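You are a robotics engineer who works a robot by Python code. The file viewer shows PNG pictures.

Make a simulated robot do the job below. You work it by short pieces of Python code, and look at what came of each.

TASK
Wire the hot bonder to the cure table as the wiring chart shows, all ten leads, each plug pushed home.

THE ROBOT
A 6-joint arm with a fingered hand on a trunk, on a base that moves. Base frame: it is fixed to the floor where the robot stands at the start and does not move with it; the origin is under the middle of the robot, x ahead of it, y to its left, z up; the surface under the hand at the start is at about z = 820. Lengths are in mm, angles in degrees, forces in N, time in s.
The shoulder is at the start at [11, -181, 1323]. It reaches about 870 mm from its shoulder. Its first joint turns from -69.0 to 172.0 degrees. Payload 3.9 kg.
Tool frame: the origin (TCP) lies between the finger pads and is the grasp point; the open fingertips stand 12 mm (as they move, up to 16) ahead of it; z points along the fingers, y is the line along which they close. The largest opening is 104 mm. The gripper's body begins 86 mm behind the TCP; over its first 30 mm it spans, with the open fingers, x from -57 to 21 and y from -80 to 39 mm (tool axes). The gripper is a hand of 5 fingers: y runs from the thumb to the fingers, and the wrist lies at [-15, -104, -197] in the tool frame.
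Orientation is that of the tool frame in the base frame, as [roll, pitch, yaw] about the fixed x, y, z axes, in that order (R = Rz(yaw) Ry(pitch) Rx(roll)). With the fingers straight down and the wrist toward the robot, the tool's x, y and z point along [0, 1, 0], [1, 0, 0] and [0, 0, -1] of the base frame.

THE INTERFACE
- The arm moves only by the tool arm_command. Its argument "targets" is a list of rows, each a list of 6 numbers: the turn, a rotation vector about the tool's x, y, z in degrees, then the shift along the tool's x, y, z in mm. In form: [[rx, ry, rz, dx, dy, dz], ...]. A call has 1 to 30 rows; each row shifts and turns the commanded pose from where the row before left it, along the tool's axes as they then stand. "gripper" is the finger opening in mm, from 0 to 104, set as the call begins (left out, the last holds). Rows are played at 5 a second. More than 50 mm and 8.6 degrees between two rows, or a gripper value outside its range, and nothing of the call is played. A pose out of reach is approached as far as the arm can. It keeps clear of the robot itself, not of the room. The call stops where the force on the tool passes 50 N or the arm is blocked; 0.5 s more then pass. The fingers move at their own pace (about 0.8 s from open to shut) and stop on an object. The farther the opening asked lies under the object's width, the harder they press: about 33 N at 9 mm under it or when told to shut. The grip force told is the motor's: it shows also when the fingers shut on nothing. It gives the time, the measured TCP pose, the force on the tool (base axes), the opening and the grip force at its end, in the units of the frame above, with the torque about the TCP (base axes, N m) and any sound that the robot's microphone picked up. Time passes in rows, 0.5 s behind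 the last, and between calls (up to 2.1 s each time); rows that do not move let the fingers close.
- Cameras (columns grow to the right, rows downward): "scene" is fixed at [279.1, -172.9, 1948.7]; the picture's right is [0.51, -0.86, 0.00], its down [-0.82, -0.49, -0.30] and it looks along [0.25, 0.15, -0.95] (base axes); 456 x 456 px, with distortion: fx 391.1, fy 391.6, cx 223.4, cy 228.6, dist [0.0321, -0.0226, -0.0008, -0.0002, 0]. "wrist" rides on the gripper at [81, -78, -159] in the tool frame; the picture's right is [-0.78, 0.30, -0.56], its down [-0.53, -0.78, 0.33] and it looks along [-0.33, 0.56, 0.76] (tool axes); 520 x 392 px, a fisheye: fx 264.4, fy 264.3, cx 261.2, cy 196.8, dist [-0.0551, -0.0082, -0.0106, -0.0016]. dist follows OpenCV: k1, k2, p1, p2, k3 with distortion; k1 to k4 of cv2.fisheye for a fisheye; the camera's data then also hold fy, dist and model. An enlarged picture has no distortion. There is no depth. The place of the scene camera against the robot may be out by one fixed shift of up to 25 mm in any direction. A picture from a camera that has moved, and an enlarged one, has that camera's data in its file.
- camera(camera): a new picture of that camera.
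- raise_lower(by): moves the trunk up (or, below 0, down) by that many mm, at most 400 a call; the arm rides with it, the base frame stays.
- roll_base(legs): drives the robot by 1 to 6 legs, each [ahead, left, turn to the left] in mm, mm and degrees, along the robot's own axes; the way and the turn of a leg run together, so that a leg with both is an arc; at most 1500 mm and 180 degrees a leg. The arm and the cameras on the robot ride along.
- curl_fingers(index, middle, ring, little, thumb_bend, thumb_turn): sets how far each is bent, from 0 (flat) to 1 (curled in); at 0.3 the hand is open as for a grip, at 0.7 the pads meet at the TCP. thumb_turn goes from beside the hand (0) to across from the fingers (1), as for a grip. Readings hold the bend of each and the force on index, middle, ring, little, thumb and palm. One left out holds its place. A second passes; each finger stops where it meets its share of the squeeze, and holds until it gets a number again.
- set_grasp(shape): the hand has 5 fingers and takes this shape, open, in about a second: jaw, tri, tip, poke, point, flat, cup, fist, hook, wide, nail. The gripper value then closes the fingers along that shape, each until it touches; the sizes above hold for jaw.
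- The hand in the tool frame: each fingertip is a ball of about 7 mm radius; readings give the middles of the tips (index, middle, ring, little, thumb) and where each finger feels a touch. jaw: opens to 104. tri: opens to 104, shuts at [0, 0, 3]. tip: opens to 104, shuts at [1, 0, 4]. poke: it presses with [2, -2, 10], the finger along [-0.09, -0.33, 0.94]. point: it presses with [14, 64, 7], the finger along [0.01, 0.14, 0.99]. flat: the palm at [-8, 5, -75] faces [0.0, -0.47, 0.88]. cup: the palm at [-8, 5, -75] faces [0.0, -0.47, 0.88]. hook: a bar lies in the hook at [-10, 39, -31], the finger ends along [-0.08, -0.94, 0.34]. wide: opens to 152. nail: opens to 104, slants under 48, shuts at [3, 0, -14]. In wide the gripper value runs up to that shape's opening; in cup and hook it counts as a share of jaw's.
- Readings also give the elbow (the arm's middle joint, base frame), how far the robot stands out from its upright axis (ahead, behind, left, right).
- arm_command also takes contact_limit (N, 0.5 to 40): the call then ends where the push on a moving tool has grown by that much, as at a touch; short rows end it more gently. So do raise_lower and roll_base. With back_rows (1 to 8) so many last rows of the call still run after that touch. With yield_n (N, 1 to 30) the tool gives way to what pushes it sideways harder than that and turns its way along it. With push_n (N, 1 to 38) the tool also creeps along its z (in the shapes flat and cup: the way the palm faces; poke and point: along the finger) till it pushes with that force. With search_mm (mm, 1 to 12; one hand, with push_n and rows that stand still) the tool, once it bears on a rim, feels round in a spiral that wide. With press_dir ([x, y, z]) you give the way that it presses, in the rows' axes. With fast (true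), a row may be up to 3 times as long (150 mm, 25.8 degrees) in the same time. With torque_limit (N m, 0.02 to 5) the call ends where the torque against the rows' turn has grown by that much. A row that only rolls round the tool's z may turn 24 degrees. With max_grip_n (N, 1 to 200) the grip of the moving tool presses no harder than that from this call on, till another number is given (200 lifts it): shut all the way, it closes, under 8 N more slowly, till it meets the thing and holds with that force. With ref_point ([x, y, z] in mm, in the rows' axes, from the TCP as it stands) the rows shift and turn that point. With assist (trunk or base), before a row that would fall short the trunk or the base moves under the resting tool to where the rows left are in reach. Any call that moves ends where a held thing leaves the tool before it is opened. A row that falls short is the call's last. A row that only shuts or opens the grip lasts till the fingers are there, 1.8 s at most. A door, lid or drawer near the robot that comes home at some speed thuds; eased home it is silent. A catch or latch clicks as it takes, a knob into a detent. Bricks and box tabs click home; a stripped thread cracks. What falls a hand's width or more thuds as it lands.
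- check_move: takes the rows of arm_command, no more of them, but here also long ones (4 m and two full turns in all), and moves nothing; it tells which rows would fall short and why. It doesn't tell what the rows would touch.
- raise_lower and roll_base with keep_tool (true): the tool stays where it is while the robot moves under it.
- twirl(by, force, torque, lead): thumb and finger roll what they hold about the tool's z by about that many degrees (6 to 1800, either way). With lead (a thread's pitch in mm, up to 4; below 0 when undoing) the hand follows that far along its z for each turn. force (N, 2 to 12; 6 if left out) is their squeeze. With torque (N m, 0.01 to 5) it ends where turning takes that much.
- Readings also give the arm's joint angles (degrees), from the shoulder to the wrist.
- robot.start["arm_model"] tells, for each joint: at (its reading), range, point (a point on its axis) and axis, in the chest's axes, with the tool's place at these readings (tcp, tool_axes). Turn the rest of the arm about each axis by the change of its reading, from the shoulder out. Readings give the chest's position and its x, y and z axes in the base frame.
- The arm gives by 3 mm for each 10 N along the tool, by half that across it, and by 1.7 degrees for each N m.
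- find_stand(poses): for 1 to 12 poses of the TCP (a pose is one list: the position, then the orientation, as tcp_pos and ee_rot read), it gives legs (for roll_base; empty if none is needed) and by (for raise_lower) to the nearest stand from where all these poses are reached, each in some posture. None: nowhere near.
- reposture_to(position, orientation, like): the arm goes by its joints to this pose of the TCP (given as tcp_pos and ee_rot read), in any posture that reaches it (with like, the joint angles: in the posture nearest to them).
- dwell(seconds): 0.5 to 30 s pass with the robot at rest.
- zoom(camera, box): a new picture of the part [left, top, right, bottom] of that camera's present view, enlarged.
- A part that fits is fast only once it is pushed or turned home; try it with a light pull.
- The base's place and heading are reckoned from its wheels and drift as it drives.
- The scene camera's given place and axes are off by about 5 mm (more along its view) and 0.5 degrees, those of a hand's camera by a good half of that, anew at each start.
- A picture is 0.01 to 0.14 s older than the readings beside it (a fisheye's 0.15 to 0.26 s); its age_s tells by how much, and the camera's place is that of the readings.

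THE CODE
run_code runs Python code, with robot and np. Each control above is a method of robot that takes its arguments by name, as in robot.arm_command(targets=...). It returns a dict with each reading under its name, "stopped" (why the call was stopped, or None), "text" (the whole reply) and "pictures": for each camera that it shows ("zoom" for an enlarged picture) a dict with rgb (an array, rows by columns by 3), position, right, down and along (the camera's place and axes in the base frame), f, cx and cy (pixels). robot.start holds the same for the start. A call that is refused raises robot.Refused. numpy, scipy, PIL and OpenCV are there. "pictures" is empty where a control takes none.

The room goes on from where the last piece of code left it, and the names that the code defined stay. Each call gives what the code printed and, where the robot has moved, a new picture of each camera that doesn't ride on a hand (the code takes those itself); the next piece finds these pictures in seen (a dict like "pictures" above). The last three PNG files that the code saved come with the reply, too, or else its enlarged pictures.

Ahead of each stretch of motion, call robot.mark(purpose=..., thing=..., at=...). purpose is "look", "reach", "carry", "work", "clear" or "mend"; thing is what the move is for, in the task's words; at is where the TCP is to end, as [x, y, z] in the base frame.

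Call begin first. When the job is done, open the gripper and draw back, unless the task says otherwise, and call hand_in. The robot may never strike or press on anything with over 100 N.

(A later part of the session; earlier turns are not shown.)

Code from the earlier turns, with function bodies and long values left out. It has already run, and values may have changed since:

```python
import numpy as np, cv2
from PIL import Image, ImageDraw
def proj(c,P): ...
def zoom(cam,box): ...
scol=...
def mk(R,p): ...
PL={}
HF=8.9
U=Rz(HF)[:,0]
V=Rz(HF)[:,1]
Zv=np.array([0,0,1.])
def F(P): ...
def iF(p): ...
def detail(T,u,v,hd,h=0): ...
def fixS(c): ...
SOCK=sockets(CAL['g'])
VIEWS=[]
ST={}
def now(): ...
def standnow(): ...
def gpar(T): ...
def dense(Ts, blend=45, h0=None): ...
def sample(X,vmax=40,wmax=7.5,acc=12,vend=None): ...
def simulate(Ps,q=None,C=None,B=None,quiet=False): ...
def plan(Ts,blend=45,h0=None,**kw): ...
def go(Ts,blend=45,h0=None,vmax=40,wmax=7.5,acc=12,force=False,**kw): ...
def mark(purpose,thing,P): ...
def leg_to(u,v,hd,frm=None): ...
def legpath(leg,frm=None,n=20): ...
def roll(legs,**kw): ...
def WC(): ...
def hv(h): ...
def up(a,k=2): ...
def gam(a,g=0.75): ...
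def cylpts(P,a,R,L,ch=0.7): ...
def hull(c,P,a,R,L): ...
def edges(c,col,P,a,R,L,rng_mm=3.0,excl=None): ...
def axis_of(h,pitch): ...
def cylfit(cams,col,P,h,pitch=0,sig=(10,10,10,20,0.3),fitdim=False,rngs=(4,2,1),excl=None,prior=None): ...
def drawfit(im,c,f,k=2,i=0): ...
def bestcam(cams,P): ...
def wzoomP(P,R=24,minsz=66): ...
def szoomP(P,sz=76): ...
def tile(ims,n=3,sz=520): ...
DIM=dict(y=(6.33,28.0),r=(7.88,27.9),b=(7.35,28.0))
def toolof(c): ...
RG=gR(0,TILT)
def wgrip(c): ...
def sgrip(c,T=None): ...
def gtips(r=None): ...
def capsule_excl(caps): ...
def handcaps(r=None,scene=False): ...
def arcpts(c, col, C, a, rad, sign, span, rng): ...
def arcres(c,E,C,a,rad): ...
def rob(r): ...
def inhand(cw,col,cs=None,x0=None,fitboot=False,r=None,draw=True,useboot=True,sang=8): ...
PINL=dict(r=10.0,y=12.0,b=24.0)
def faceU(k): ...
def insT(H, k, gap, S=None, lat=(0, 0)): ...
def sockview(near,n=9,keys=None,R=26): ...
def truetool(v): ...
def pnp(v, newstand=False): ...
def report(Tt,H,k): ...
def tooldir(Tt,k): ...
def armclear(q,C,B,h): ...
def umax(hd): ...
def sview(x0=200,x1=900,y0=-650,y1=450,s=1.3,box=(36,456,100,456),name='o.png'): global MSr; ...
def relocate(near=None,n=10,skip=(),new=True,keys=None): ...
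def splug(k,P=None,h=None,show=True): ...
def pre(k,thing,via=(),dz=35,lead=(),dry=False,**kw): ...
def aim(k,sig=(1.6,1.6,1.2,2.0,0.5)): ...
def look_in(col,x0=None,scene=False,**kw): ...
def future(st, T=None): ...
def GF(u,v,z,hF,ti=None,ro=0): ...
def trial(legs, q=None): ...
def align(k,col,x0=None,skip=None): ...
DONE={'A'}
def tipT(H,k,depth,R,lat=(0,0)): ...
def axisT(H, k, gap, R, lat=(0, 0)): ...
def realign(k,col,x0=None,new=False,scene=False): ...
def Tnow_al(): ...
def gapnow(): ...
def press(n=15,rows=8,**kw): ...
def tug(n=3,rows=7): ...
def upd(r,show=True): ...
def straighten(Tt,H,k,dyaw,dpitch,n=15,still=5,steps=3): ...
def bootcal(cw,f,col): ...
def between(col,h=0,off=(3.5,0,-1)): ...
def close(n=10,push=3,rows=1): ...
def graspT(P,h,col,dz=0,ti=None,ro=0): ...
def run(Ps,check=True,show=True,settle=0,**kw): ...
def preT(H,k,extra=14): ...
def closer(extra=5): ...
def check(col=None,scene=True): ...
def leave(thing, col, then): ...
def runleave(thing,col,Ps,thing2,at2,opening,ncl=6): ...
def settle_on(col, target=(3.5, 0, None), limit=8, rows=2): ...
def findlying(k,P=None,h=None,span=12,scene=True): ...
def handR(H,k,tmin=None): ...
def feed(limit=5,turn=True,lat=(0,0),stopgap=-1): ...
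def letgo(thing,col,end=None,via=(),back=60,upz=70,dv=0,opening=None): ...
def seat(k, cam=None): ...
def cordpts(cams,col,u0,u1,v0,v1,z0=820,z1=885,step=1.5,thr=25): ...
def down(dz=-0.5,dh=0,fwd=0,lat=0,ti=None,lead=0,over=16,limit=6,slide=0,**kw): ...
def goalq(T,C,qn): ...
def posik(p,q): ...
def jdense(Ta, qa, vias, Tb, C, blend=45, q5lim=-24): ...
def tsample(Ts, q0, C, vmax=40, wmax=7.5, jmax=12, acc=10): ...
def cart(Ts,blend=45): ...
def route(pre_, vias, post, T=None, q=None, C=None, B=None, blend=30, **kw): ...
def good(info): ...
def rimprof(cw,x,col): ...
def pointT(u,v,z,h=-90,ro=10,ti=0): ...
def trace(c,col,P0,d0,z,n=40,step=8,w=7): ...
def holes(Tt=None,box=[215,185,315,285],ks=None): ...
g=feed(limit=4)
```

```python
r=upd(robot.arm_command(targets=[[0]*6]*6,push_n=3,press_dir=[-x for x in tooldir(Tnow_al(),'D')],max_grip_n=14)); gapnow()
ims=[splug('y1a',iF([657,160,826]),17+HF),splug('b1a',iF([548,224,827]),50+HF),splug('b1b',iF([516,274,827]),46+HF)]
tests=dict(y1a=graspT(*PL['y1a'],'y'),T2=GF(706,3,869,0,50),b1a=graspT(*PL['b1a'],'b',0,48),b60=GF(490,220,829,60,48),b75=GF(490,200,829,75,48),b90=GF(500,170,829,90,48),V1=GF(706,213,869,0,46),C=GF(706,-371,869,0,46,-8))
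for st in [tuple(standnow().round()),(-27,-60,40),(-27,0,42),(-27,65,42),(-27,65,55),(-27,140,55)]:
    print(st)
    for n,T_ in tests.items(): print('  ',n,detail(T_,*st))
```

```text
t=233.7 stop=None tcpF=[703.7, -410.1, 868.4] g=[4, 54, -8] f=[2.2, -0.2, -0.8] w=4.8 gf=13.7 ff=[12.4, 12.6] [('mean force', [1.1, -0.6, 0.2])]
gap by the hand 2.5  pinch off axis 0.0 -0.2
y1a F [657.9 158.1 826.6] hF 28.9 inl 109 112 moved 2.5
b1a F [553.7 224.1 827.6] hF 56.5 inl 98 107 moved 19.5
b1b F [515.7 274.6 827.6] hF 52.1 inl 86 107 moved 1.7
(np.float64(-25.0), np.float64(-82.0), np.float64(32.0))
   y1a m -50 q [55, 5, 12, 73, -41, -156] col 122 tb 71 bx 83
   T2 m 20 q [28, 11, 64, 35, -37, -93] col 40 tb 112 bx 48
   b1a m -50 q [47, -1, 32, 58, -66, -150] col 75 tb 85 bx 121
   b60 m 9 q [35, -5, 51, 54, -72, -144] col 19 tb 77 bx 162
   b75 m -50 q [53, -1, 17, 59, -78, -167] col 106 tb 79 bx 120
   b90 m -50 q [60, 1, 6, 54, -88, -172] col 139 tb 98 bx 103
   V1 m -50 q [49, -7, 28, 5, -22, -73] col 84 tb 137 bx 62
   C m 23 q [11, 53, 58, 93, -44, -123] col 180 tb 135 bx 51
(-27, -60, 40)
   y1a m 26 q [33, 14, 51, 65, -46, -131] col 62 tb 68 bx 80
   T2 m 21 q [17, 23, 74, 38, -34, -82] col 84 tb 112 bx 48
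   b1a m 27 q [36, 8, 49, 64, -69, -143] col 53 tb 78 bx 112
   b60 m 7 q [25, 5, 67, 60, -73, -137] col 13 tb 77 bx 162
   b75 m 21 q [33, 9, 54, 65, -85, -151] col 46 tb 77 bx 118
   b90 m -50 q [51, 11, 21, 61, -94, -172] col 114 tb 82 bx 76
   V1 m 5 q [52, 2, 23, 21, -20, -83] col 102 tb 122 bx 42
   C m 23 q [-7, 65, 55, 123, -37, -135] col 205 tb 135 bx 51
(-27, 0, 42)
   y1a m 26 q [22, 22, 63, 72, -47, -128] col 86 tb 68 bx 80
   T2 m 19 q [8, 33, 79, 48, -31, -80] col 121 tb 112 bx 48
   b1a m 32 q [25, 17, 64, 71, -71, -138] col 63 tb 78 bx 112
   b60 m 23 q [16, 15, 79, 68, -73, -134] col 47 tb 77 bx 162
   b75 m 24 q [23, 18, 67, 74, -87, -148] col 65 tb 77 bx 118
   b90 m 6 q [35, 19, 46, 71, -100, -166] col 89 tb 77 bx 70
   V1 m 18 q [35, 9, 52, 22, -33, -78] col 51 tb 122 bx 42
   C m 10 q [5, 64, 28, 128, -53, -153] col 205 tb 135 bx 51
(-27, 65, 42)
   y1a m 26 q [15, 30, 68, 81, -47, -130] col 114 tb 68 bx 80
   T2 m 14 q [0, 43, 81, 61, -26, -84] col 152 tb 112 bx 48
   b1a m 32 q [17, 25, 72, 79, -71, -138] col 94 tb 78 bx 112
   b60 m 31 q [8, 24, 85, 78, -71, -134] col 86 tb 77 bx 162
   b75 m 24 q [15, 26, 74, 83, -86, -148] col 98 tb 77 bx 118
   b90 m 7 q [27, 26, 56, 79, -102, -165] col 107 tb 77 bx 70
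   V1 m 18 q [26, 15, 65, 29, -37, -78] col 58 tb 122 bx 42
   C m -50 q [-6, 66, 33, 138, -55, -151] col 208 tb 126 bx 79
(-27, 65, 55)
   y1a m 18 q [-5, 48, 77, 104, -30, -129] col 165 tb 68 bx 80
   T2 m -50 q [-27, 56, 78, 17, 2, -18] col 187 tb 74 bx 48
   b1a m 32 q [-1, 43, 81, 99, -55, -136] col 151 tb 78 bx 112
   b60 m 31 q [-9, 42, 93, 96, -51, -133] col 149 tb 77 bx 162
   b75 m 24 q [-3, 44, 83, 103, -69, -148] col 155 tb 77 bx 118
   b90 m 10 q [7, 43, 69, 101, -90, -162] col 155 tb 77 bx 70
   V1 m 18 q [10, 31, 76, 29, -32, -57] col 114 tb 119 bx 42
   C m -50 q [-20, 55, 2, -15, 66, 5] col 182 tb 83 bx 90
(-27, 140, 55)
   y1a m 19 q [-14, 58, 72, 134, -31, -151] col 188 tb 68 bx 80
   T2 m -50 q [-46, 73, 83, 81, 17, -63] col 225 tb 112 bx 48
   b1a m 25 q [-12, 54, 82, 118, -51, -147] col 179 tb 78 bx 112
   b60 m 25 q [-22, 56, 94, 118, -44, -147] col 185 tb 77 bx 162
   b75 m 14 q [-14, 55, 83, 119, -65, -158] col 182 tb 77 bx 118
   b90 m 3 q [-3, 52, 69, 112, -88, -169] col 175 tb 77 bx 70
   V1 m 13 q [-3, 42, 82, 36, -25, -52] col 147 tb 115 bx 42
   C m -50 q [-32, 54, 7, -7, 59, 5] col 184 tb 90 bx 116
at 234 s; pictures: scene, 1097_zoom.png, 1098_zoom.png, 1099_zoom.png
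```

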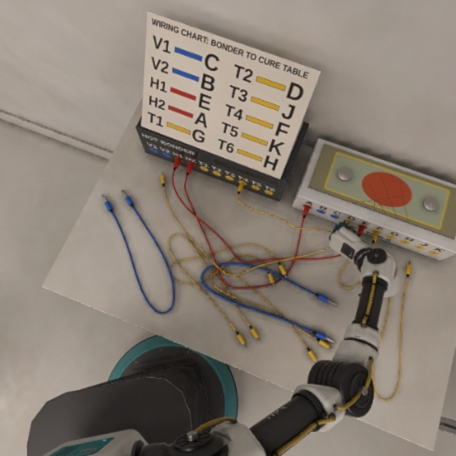

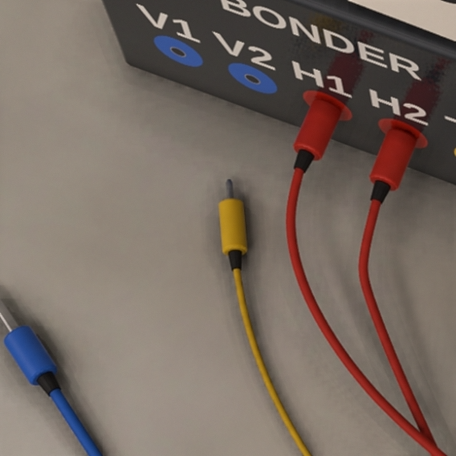

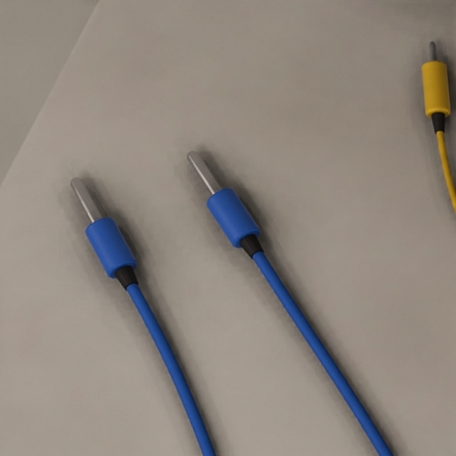

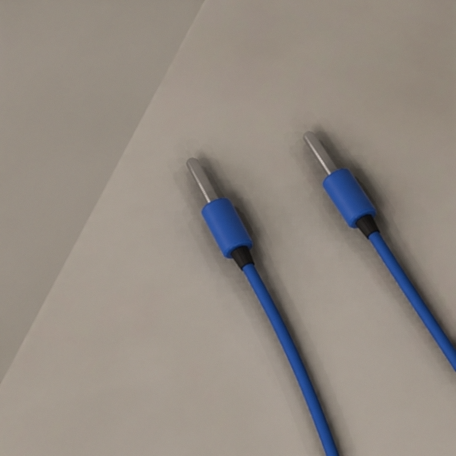

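```python
T2_,H2=check()
for n,T_ in dict(b2a=GF(487,-413,829,-98,48),b2b=GF(393,-440,829,-92,48),V2=GF(706,171,869,0,46),B=GF(706,-329,869,0,46,-8),Cpre=GF(665,-371,890,0,46,-8),C=tests['C'],V1=tests['V1'],b90=tests['b90']).items():
    print(n,'|',detail(T_,-27,-20,42),'|',detail(T_,-27,-35,40))
```

```text
pnp e [-0.57, -0.08, -0.39, 0.1, 0.03, -0.01] drift change [-0.03, -0.05, 0.0] worst 0.6 n 5
in hand: P [6.77, -2.9, -4.56] h 0.5+-0.7 pitch -9.2+-0.7 front [20.59, -2.78, -6.8] grip 18.9 mid [2.2, -2.8, -2.4] inl 55/75 (w33 s0 b21 c21) off [0.0, -0.0, 0.0]
D shoulder [-3.41, 0.22, 0.2] tip [8.56, 0.99, -0.23] yaw 3.7 pitch -2.0
moment [-0.02, -0.01, -0.03]
b2a | m 10 q [-39, 47, 92, -14, -75, 64] col 174 tb 34 bx 215 | m 8 q [-32, 42, 91, -18, -77, 57] col 158 tb 31 bx 215
b2b | m 5 q [-61, 48, 102, -24, -73, 79] col 196 tb 44 bx 316 | m 11 q [-55, 45, 103, -26, -74, 72] col 182 tb 39 bx 316
V2 | m 18 q [32, 11, 57, 24, -34, -78] col 49 tb 122 bx 42 | m 18 q [36, 7, 51, 23, -33, -80] col 50 tb 122 bx 42
B | m 23 q [-13, 68, 54, 133, -35, -139] col 211 tb 135 bx 51 | m 22 q [-8, 65, 59, 120, -34, -131] col 205 tb 135 bx 51
Cpre | m -50 q [-66, 92, 71, 67, 40, -36] col 251 tb 158 bx 94 | m -50 q [-66, 96, 73, 72, 39, -39] col 254 tb 166 bx 97
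C | m 22 q [-5, 66, 40, 133, -45, -148] col 208 tb 135 bx 51 | m 23 q [-3, 65, 47, 126, -42, -141] col 205 tb 135 bx 51
V1 | m 18 q [39, 7, 47, 20, -30, -78] col 56 tb 122 bx 42 | m 15 q [44, 3, 38, 20, -27, -80] col 70 tb 122 bx 42
b90 | m 4 q [39, 17, 41, 69, -99, -168] col 90 tb 77 bx 70 | m -50 q [49, 13, 24, 63, -95, -172] col 111 tb 77 bx 70
at 234 s; pictures: a.png
```

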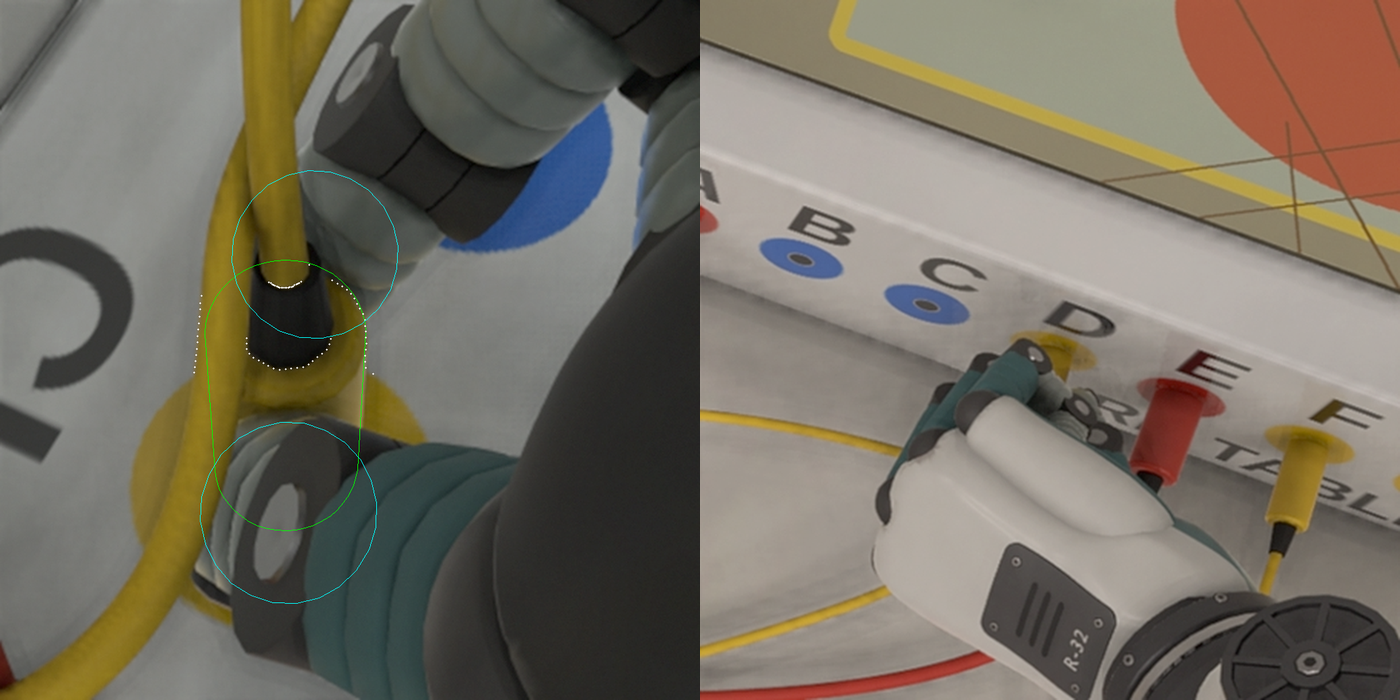

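```python
c=fixS(szoomP(SOCK['D']-10*U,40)); im=up(gam(c['rgb']),2); d=ImageDraw.Draw(im)
for k_ in ('D','E'):
    col=scol[k_]; R_,L_=DIM[col]; u=faceU(k_); v_=(hull(c,SOCK[k_]-u*L_/2,u,R_,L_)[0]+0.5)*2-0.5
    for q in v_[::2]: d.ellipse([q[0]-1,q[1]-1,q[0]+1,q[1]+1],fill=(0,255,0))
im.save('a.png')
```

```text
at 234 s; pictures: a.png
```

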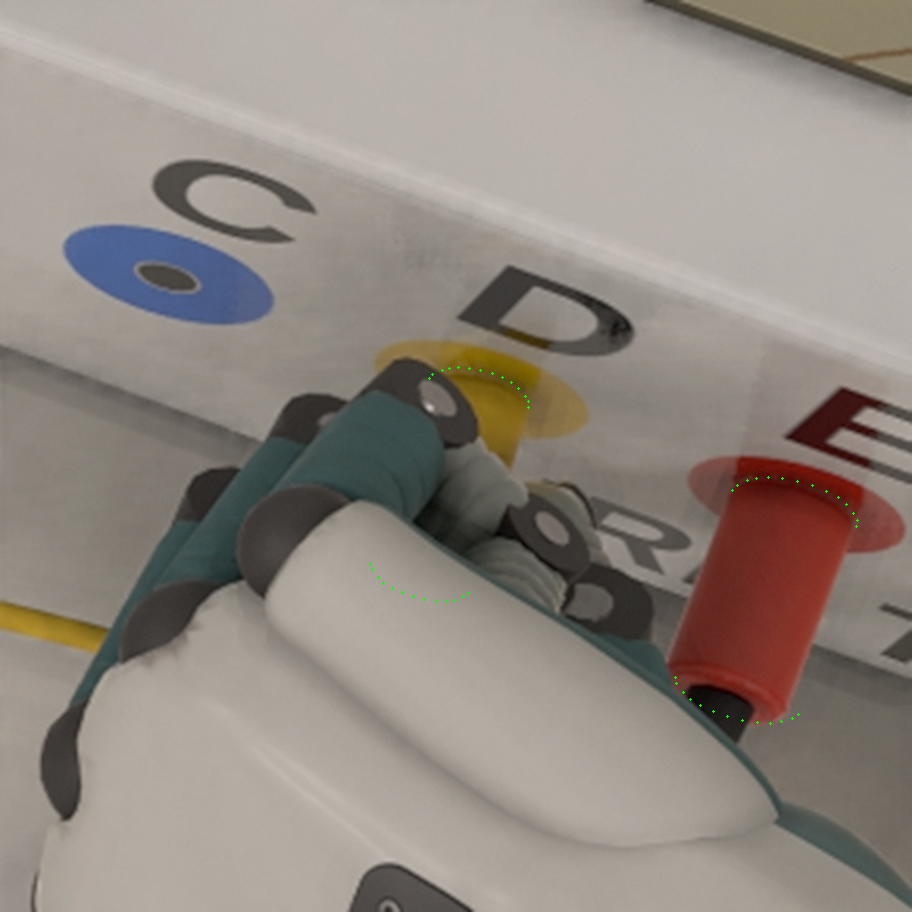

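```python
DONE.add('D'); stA=(-27,-15,42)
T=now(); P,h=PL['y1a']; Th=graspT(P-10*hv(h),h,'y',45,48)
Te=GF(628,-100,915,10,47,-4)
Ps=[T,T]+sample(dense([T,mk(T[:3,:3],T[:3,3]-12*U+22*Zv),GF(668,-380,912,4,49,-8),Te],blend=30),vmax=40,acc=8); info=simulate(Ps)
Tf,Cf,Bf=future(stA,Te); print(F(Tf[:3,3]),gpar(Tf)-[HF,0,0],legpath(leg_to(*stA))[:,0].max(),legpath(leg_to(*stA))[::4].round(1).tolist())
Ps2=sample(dense([Tf,mk(Th[:3,:3],Th[:3,3]+35*Zv-10*V),Th])); simulate(Ps2,info['q'],Cf,Bf)
if good(info):
    mark('clear','yellow plug in socket D',Te[:3,3]); run(Ps,gripper=23)
    mark('reach','other plug of the third lead (yellow)',graspT(P,h,'y')[:3,3]); roll([leg_to(*stA)])
    relocate(skip=DONE); print(standnow()); [seat(k_) for k_ in ('D','E','F','A')]; sview()
```

```text
sim n=16 err 0.0 dq 13 col 106 tb 114 bx 60 |q5| 29 jm [55, 52, 44, 46, 63, 21] end [7, 29, 98, 48, -52, -87]
[619.   80.3 915. ] [19.9 47.  -4. ] -24.20966024995824 [[-24.8, -82.3, 32.1], [-24.3, -68.8, 34.0], [-24.3, -55.3, 36.0], [-24.7, -41.9, 38.0], [-25.6, -28.4, 40.0], [-27.0, -15.0, 42.0]]
sim n=6 err 0.0 dq 8 col 85 tb 123 bx 84 |q5| 52 jm [73, 45, 46, 103, 59, 61] end [22, 22, 74, 61, -54, -111]
t=238.0 stop=None tcpF=[623.5, -97.8, 913.7] g=[10, 47, -4] f=[-0.3, 0.4, 0.4] w=22.6 gf=0.0 ff=[0.0, 0.1] 
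t=239.8 stop=None tcpF=[614.2, 79.8, 914.7] g=[20, 47, -4] f=[0.3, -0.6, 0.1] w=22.6 gf=0.1 ff=[0.0, 0.1] 
stand [-26.7 -16.7  41.7]
pnp e [-0.74, -0.18, 0.26, 0.02, -0.05, 0.01] drift change [-1.55, 2.71, -0.0] worst 0.2 n 4
T1:(0.1,1.1) r13.6 n90; T2:(0.0,1.0) r13.6 n90; V2:(0.0,1.2) r13.6 n69; V1:(-0.0,1.2) r13.6 n59; 
pnp e [-0.73, -0.17, 0.25, 0.02, -0.05, 0.01] drift change [-0.03, 0.06, -0.01] worst 0.2 n 4
[-27.8 -13.7  41.6]
D gap 0.3 side -0.2 72 84 | E gap -2.7 side 0.8 70 84 | F gap 0.3 side 0.0 71 84 | A gap 0.7 side -0.6 71 76 |
at 240 s; pictures: scene, o.png
```

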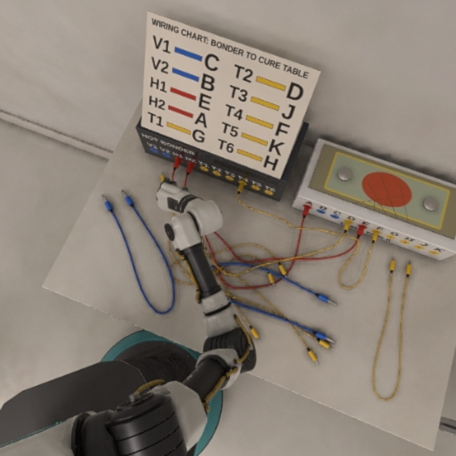

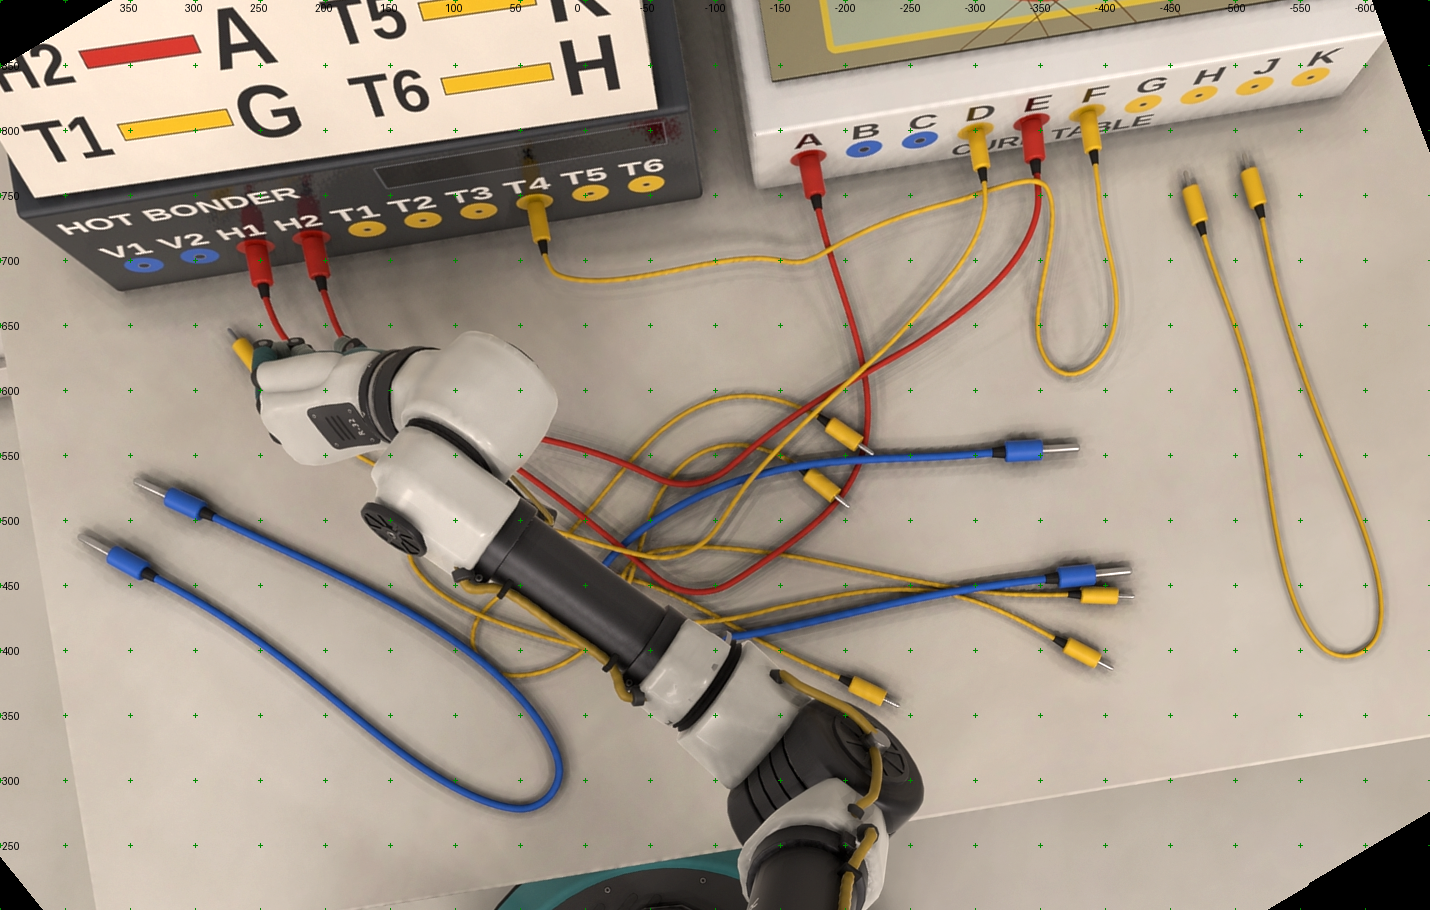

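```python
P,h=PL['y1a']; Th=graspT(P-6*hv(h)+8*hv(h+90),h-3,'y',40,49)
go([mk(Th[:3,:3],Th[:3,3]+32*Zv-8*V),Th],settle=2,blend=25)
im=aim('y1a'); c=robot.camera(camera='wrist')['pictures']['wrist']; cs=zoom('scene',[130,120,230,220])
tile([im,up(gam(c['rgb']),2),up(gam(cs['rgb']))],3,620).save('a.png')
```

```text
sim n=6 err 0.0 dq 7 col 73 tb 115 bx 89 |q5| 50 jm [73, 43, 45, 106, 62, 62] end [21, 20, 74, 58, -50, -110]
t=241.4 stop=None tcpF=[643.3, 156.2, 869.7] g=[26, 49, 0] f=[-0.2, -0.2, 0.1] w=22.6 gf=0.1 ff=[0.0, 0.1] [('mean force', [0.5, 0.2, -0.4])]
aim y1a dP [-2.2, 2.6, -0.2] dh 0.2 pitch -0.5 inl 98 98
at 241 s; pictures: scene, a.png
```

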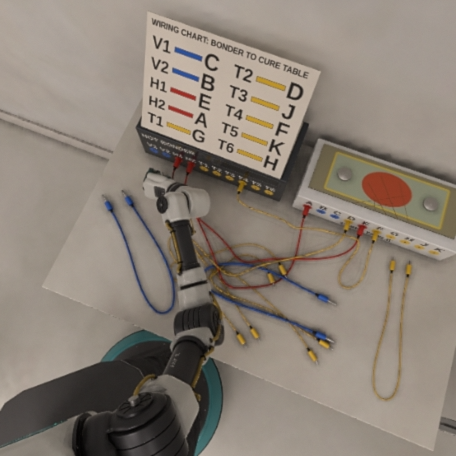

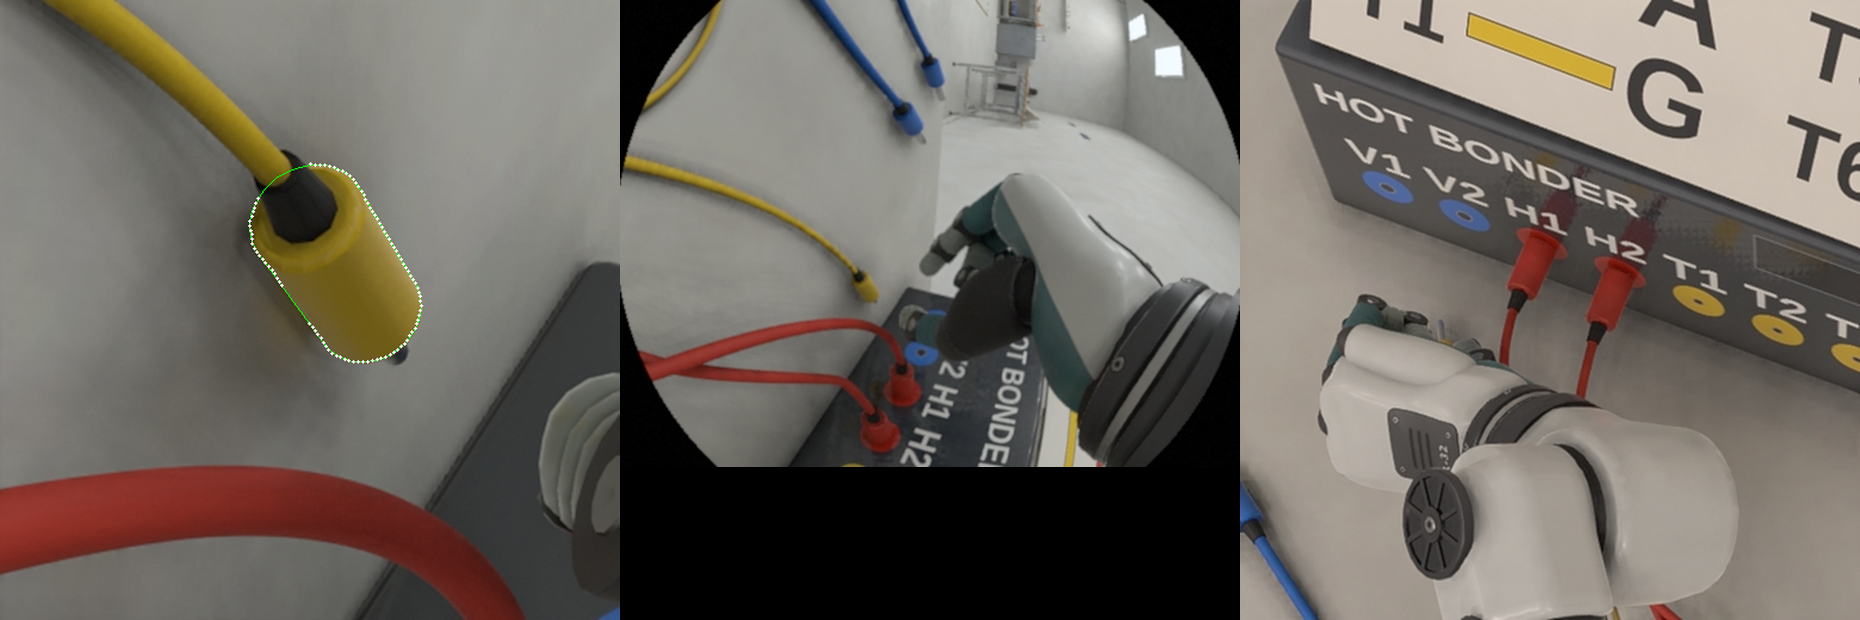

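```python
im=down(ti=51,dz=-1.5,over=14,dh=-2)
if ST['ok']:
    close(10,3,3); H=look_in('y'); tile([im,H['im'][0]],2,750).save('a.png')
else: im.save('a.png')
```

```text
t=243.6 stop=None tcpF=[651.6, 159.0, 829.7] g=[27, 51, 0] f=[-0.8, 0.6, 2.7] w=20.6 gf=0.1 ff=[0.8, 2.1] 
plug from between the tips [3.7, -1.0, -1.9] h 2.1 inl 72 84 tips [[-3.3, 20.2, 1.7], [-4.2, -18.3, 2.0]] [[3.2, 20.7, 12.7], None, None, None, [2.5, -22.3, 13.2]]
ok False
at 244 s; pictures: scene, a.png
```

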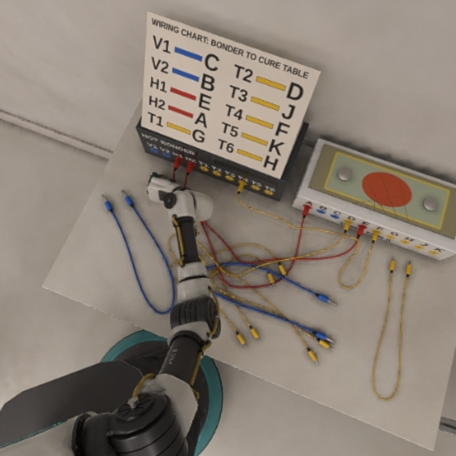

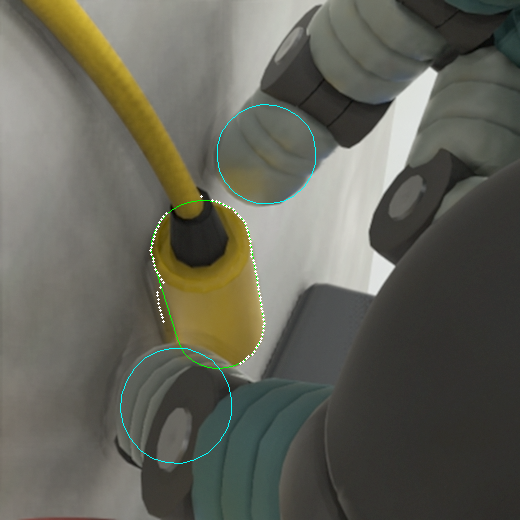

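```python
close(10,4,3); H=look_in('y'); H['im'][0].resize((700,700)).save('a.png')
ST['roll']=0; Tn=now(); hh=gpar(Tn)[0]; Tp=preT(H,'T2',11); print(F(Tp[:3,3]),gpar(Tp)-[HF,0,0])
W1=[mk(Tn[:3,:3],Tn[:3,3]+10*Zv),GF(645,160,868,24,50),GF(645,125,897,14,50),GF(668,30,897,2,50),mk(Tp[:3,:3],Tp[:3,3]+12*Zv-2*U),Tp]
Ps,info=plan(W1,blend=25,vmax=26,acc=4.5); print(np.array([F(P_[:3,3]) for P_ in Ps]).round())
```

```text
t=244.7 stop=None tcpF=[652.2, 157.9, 829.4] g=[27, 51, 0] f=[-0.9, 1.8, 4.1] w=0.4 gf=10.1 ff=[14.3, 10.1] [('mean force', [-1.1, 0.9, 4.4])]
in hand: P [5.06, 0.91, -4.39] h 3.3+-0.4 pitch -3.5+-0.3 front [19.01, 1.71, -5.23] grip 15.8 mid [3.4, 0.7, -3.1] inl 91/99 (w57 s0 b21 c21) off [0.0, 0.0, -0.0]
[682.7   1.7 869.3] [-2.  50.5  0. ]
sim n=15 err 0.0 dq 9 col 69 tb 73 bx 73 |q5| 31 jm [71, 42, 54, 98, 68, 49] end [5, 30, 84, 36, -31, -71]
[[652. 158. 834.]
 [651. 158. 842.]
 [648. 159. 854.]
 [645. 156. 870.]
 [645. 140. 884.]
 [647. 119. 895.]
 [652.  96. 897.]
 [658.  72. 897.]
 [663.  50. 897.]
 [668.  32. 895.]
 [673.  18. 890.]
 [678.   8. 885.]
 [681.   2. 879.]
 [682.   2. 872.]
 [683.   2. 869.]]
at 245 s; pictures: scene, a.png
```

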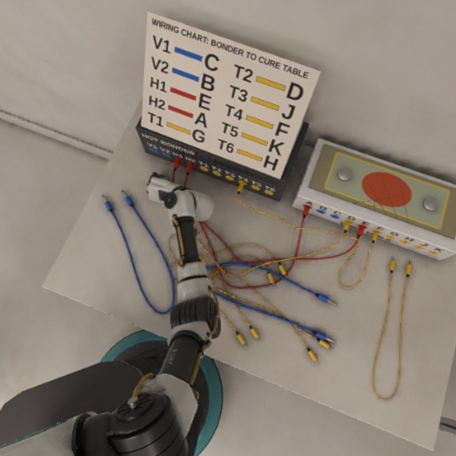

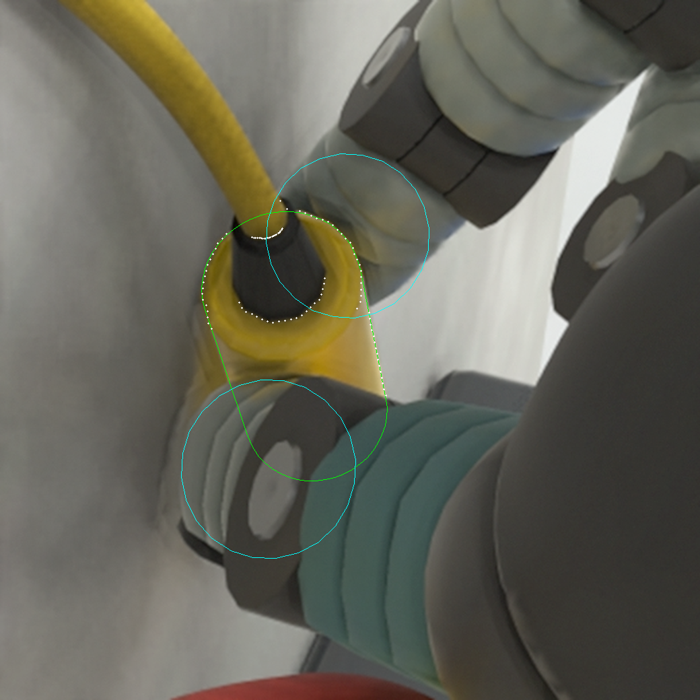

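```python
mark('carry','yellow plug to socket T2',Tp[:3,3]); assert good(info); run(Ps,settle=2)
H=realign('T2','y',x0=H['x'][:5]); print(list(VIEWS[-1]['ob']))
tile([H['im'][0],holes(ks=['T1','T2','T3']),up(gam(szoomP(SOCK['T2'])['rgb']))],3,620).save('a.png')
```

```text
t=248.3 stop=None tcpF=[682.4, 1.6, 868.6] g=[-2, 51, 0] f=[-0.1, 0.0, -0.4] w=1.2 gf=4.3 ff=[6.4, 6.4] [('mean force', [-0.4, -0.1, 0.1])]
pnp e [-0.63, 1.03, -1.07, -0.04, 0.02, 0.06] drift change [-0.01, -0.18, -0.02] worst 0.3 n 3
in hand: P [4.52, -0.16, -4.83] h 5.6+-0.4 pitch -3.8+-0.4 front [18.43, 1.2, -5.75] grip 15.7 mid [2.9, 0.1, -3.9] inl 92/96 (w54 s0 b21 c21) off [0.0, -0.0, 0.0]
T2 shoulder [-23.71, -3.2, -0.76] tip [-11.73, -2.49, -0.77] yaw 3.4 pitch -0.0
['T3', 'V2', 'V1']
at 248 s; pictures: scene, a.png
```

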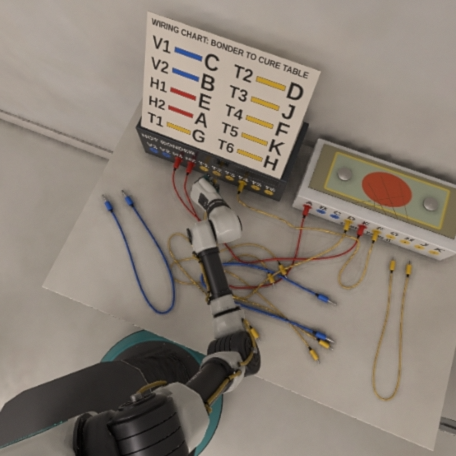

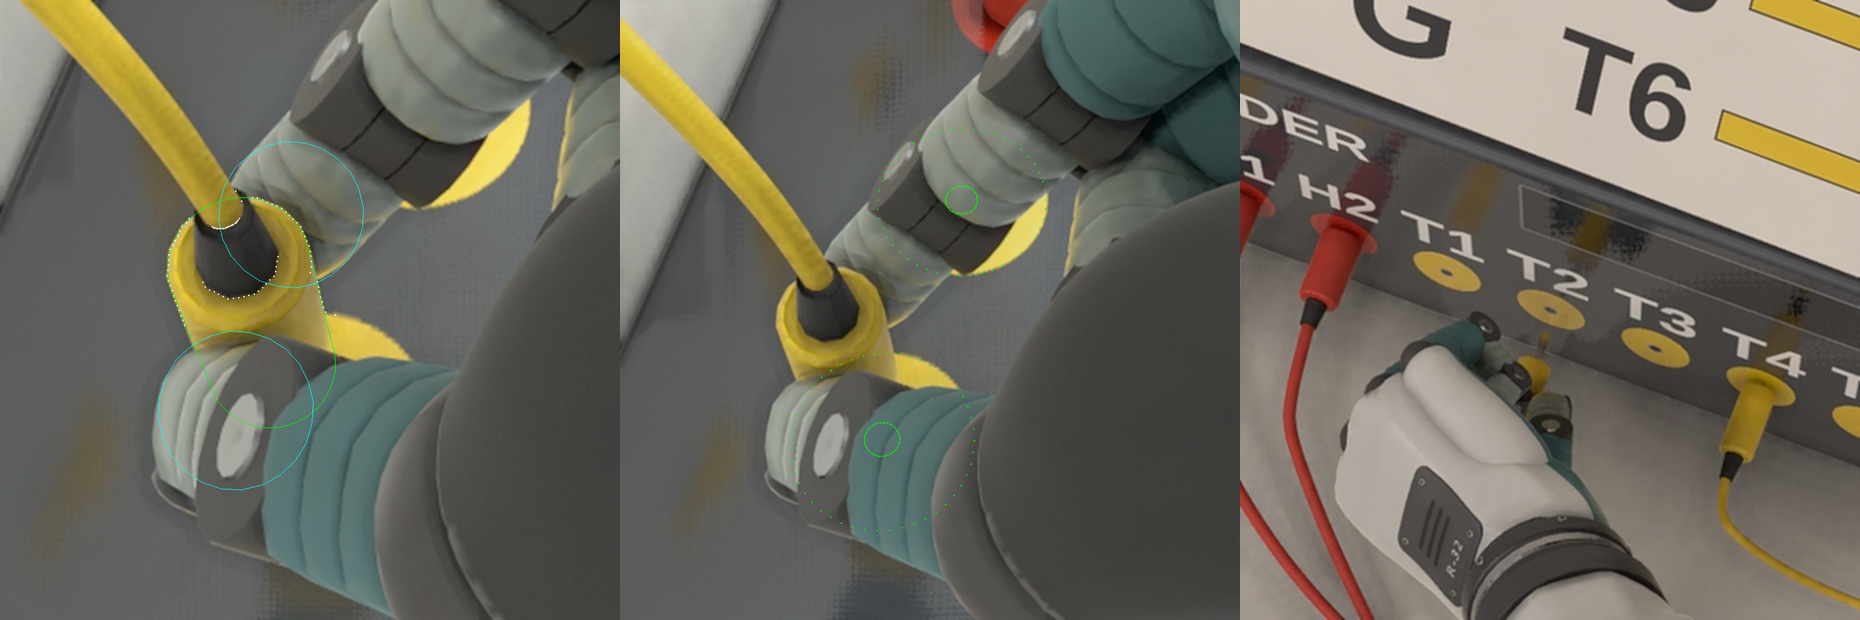

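```python
def insert(thing,limit=4,n=14,grip=20,rows=9,maxoff=2.5):
    global H
    k,H,Tt,r0=ST['al']; col=H['col']
    mark('work',thing,axisT(H,k,0,handR(H,k))[:3,3]); closer(4)
    H=realign(k,col,x0=H['x'][:5]); print(list(VIEWS[-1]['ob'])); ims=[H['im'][0],up(gam(szoomP(SOCK[k])['rgb']))]
    Tt=ST['al'][2]; tip=(Tt@mk(RG.T,np.zeros(3))@np.r_[H['front']+H['a']*PINL[col],1])[:3]-SOCK[k]; u=faceU(k); off=np.linalg.norm(tip-u*(tip@u))
    if off<maxoff and H['n']>0.7*H['ne']:
        g=feed(limit=limit)
        if g<PINL[col]-3.5 and g<9: press(n,rows,max_grip_n=grip)
        ims.append(up(gam(szoomP(SOCK[k])['rgb'])))
    else: print('NOT FED, off',off)
    tile(ims,3,620).save('a.png')
insert('yellow plug into socket T2')
```

```text
t=249.2 stop=None tcpF=[690.1, 4.4, 868.9] g=[-5, 51, 0] f=[-0.5, -0.1, 0.3] w=1.2 gf=4.7 ff=[6.4, 6.5] [('mean force', [0.4, 0.2, -0.5])]
pnp e [-0.39, 0.66, 0.37, -0.04, -0.05, -0.05] drift change [0.08, -0.04, -0.01] worst 0.4 n 3
in hand: P [4.71, 0.44, -5.1] h 8.0+-0.4 pitch -4.4+-0.4 front [18.53, 2.4, -6.17] grip 15.9 mid [2.9, 0.1, -3.9] inl 89/98 (w56 s0 b21 c21) off [-0.0, 0.0, 0.0]
T2 shoulder [-15.8, 2.1, -1.15] tip [-3.82, 2.76, -1.32] yaw 3.2 pitch -0.8
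['T3', 'V2', 'V1']
NOT FED, off 3.0579464141362
at 249 s; pictures: scene, a.png
```

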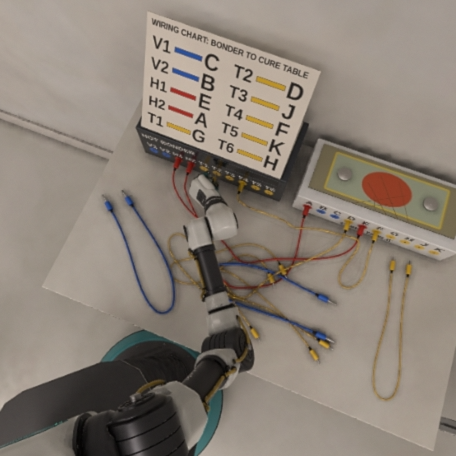

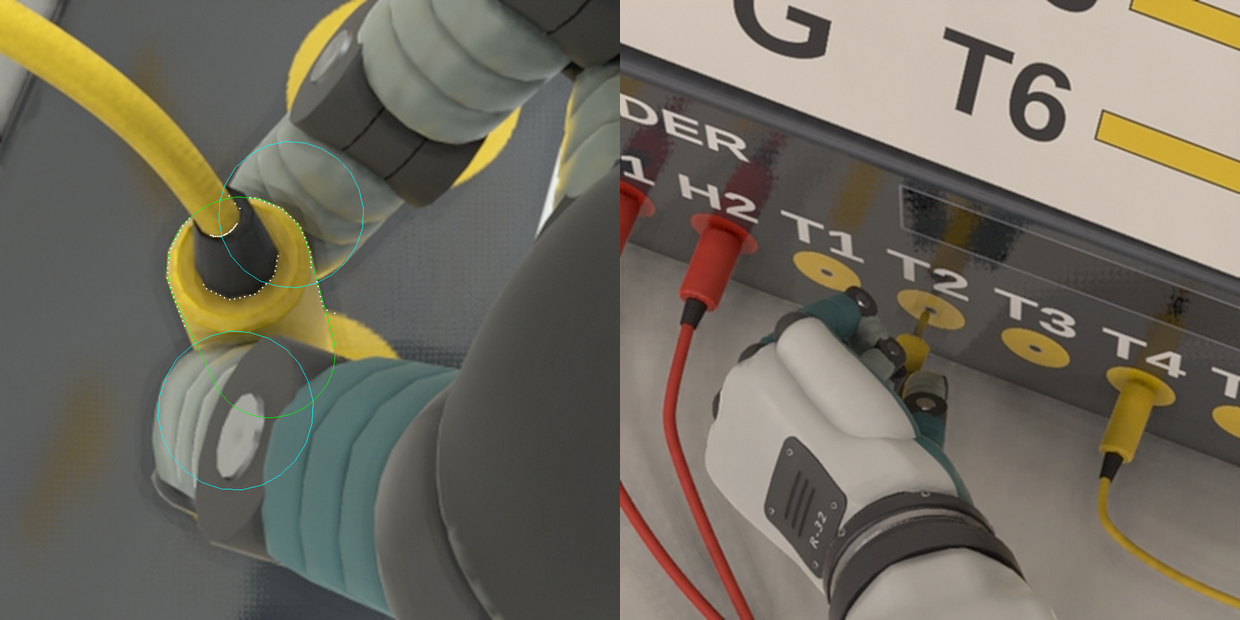

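```python
def pinview(sz=30):
    k,H,Tt,r0=ST['al']; T=Tnow_al()@mk(RG.T,np.zeros(3)); c=fixS(szoomP(SOCK[k]-12*U,sz)); im=up(gam(c['rgb']),2); d=ImageDraw.Draw(im); pl=PINL[H['col']]; u=faceU(k)
    def dots(P,col,r=1.5):
        for q in (proj(c,P)+0.5)*2-0.5: d.ellipse([q[0]-r,q[1]-r,q[0]+r,q[1]+r],fill=col)
    dots(np.array([(T@np.r_[H['front']+H['a']*s,1])[:3] for s in np.linspace(0,pl,5)]),(0,255,0),2.5)
    dots(np.array([SOCK[k]-u*s for s in np.arange(0,41,4.)]),(255,0,255))
    Pw=(T@np.r_[H['P'],1])[:3]; v_=(hull(c,Pw,T[:3,:3]@H['a'],H['R'],H['L'])[0]+0.5)*2-0.5; d.line([tuple(x) for x in np.vstack([v_,v_[:1]])],fill=(0,255,0))
    return im
Hb=look_in('y',x0=H['x'][:5],sang=15,useboot=False)
Hc=look_in('y',x0=H['x'][:5],sang=15,scene=True)
pinview().save('a.png'); H['im'][0].save('b.png')
```

```text
in hand: P [4.36, 0.06, -4.95] h 7.1+-3.9 pitch -4.5+-2.7 front [18.21, 1.79, -6.05] grip 15.5 mid [2.9, 0.1, -3.9] inl 52/56 (w56 s0 b0 c0) off [0.0, 0.0, 0.0]
in hand: P [4.8, 0.45, -5.11] h 7.9+-0.4 pitch -4.3+-0.4 front [18.63, 2.36, -6.17] grip 16.0 mid [2.9, 0.1, -3.9] inl 117/128 (w57 s29 b21 c21) off [1.4, -0.8, 0.3]
at 249 s; pictures: a.png, b.png
```

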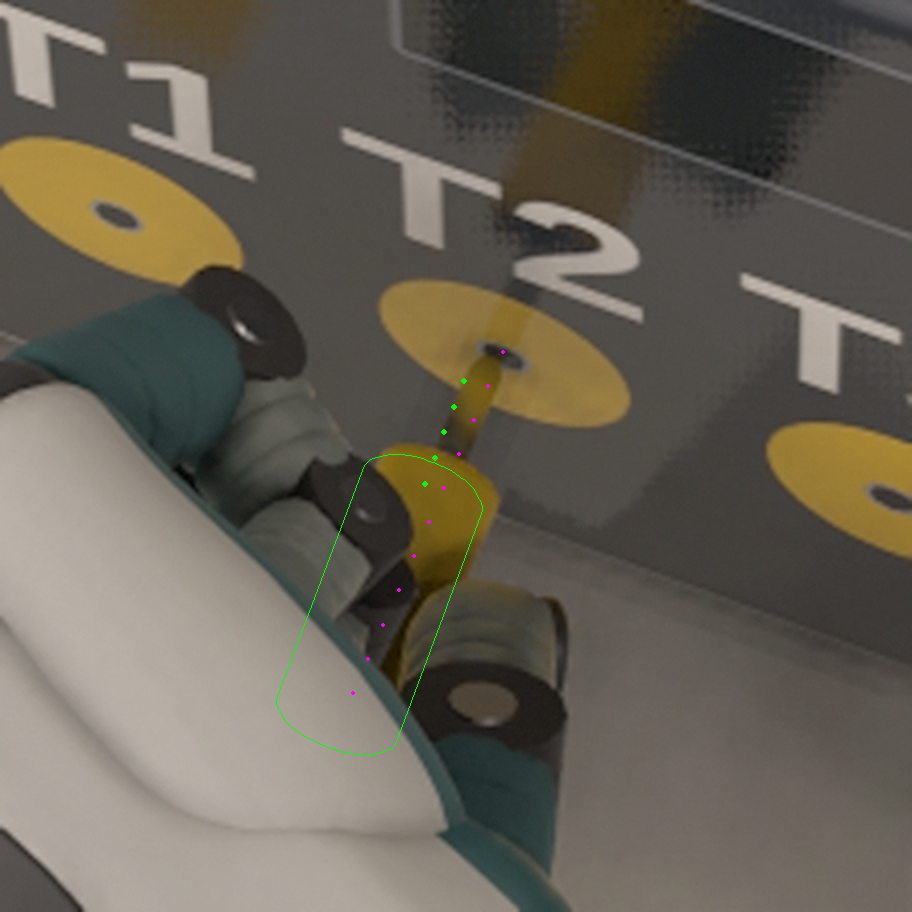

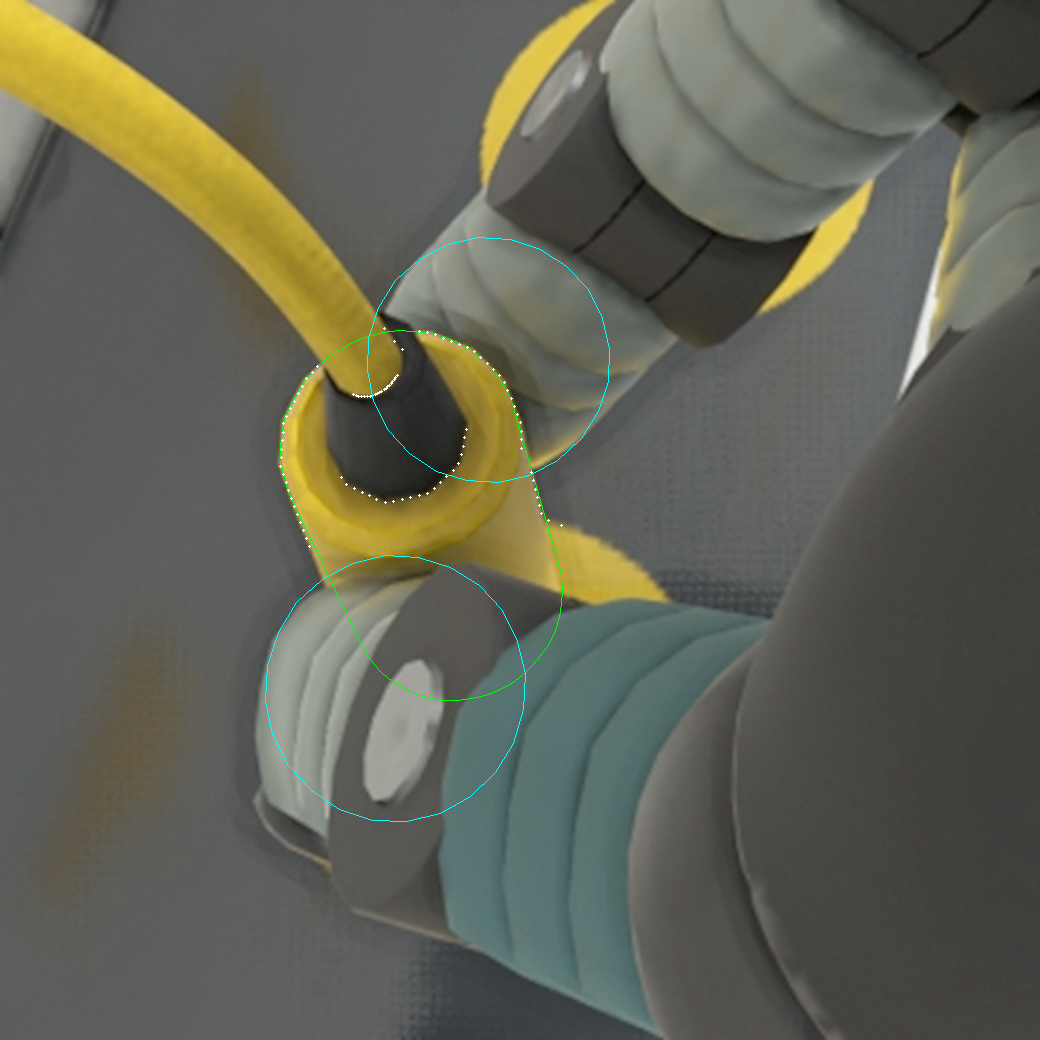

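```python
holes(ks=['T1','T2','T3'],box=[210,185,340,315]).save('a.png')
print(Tnow_al()[:3,3]-now()[:3,3], F(SOCK['T2']),F(SOCK['T3']),F(SOCK['T1']))
```

```text
[ 0.  -0.   0.2] [725.    3.1 865.3] [725.2 -38.9 865.3] [724.8  45.1 865.3]
at 249 s; pictures: a.png
```

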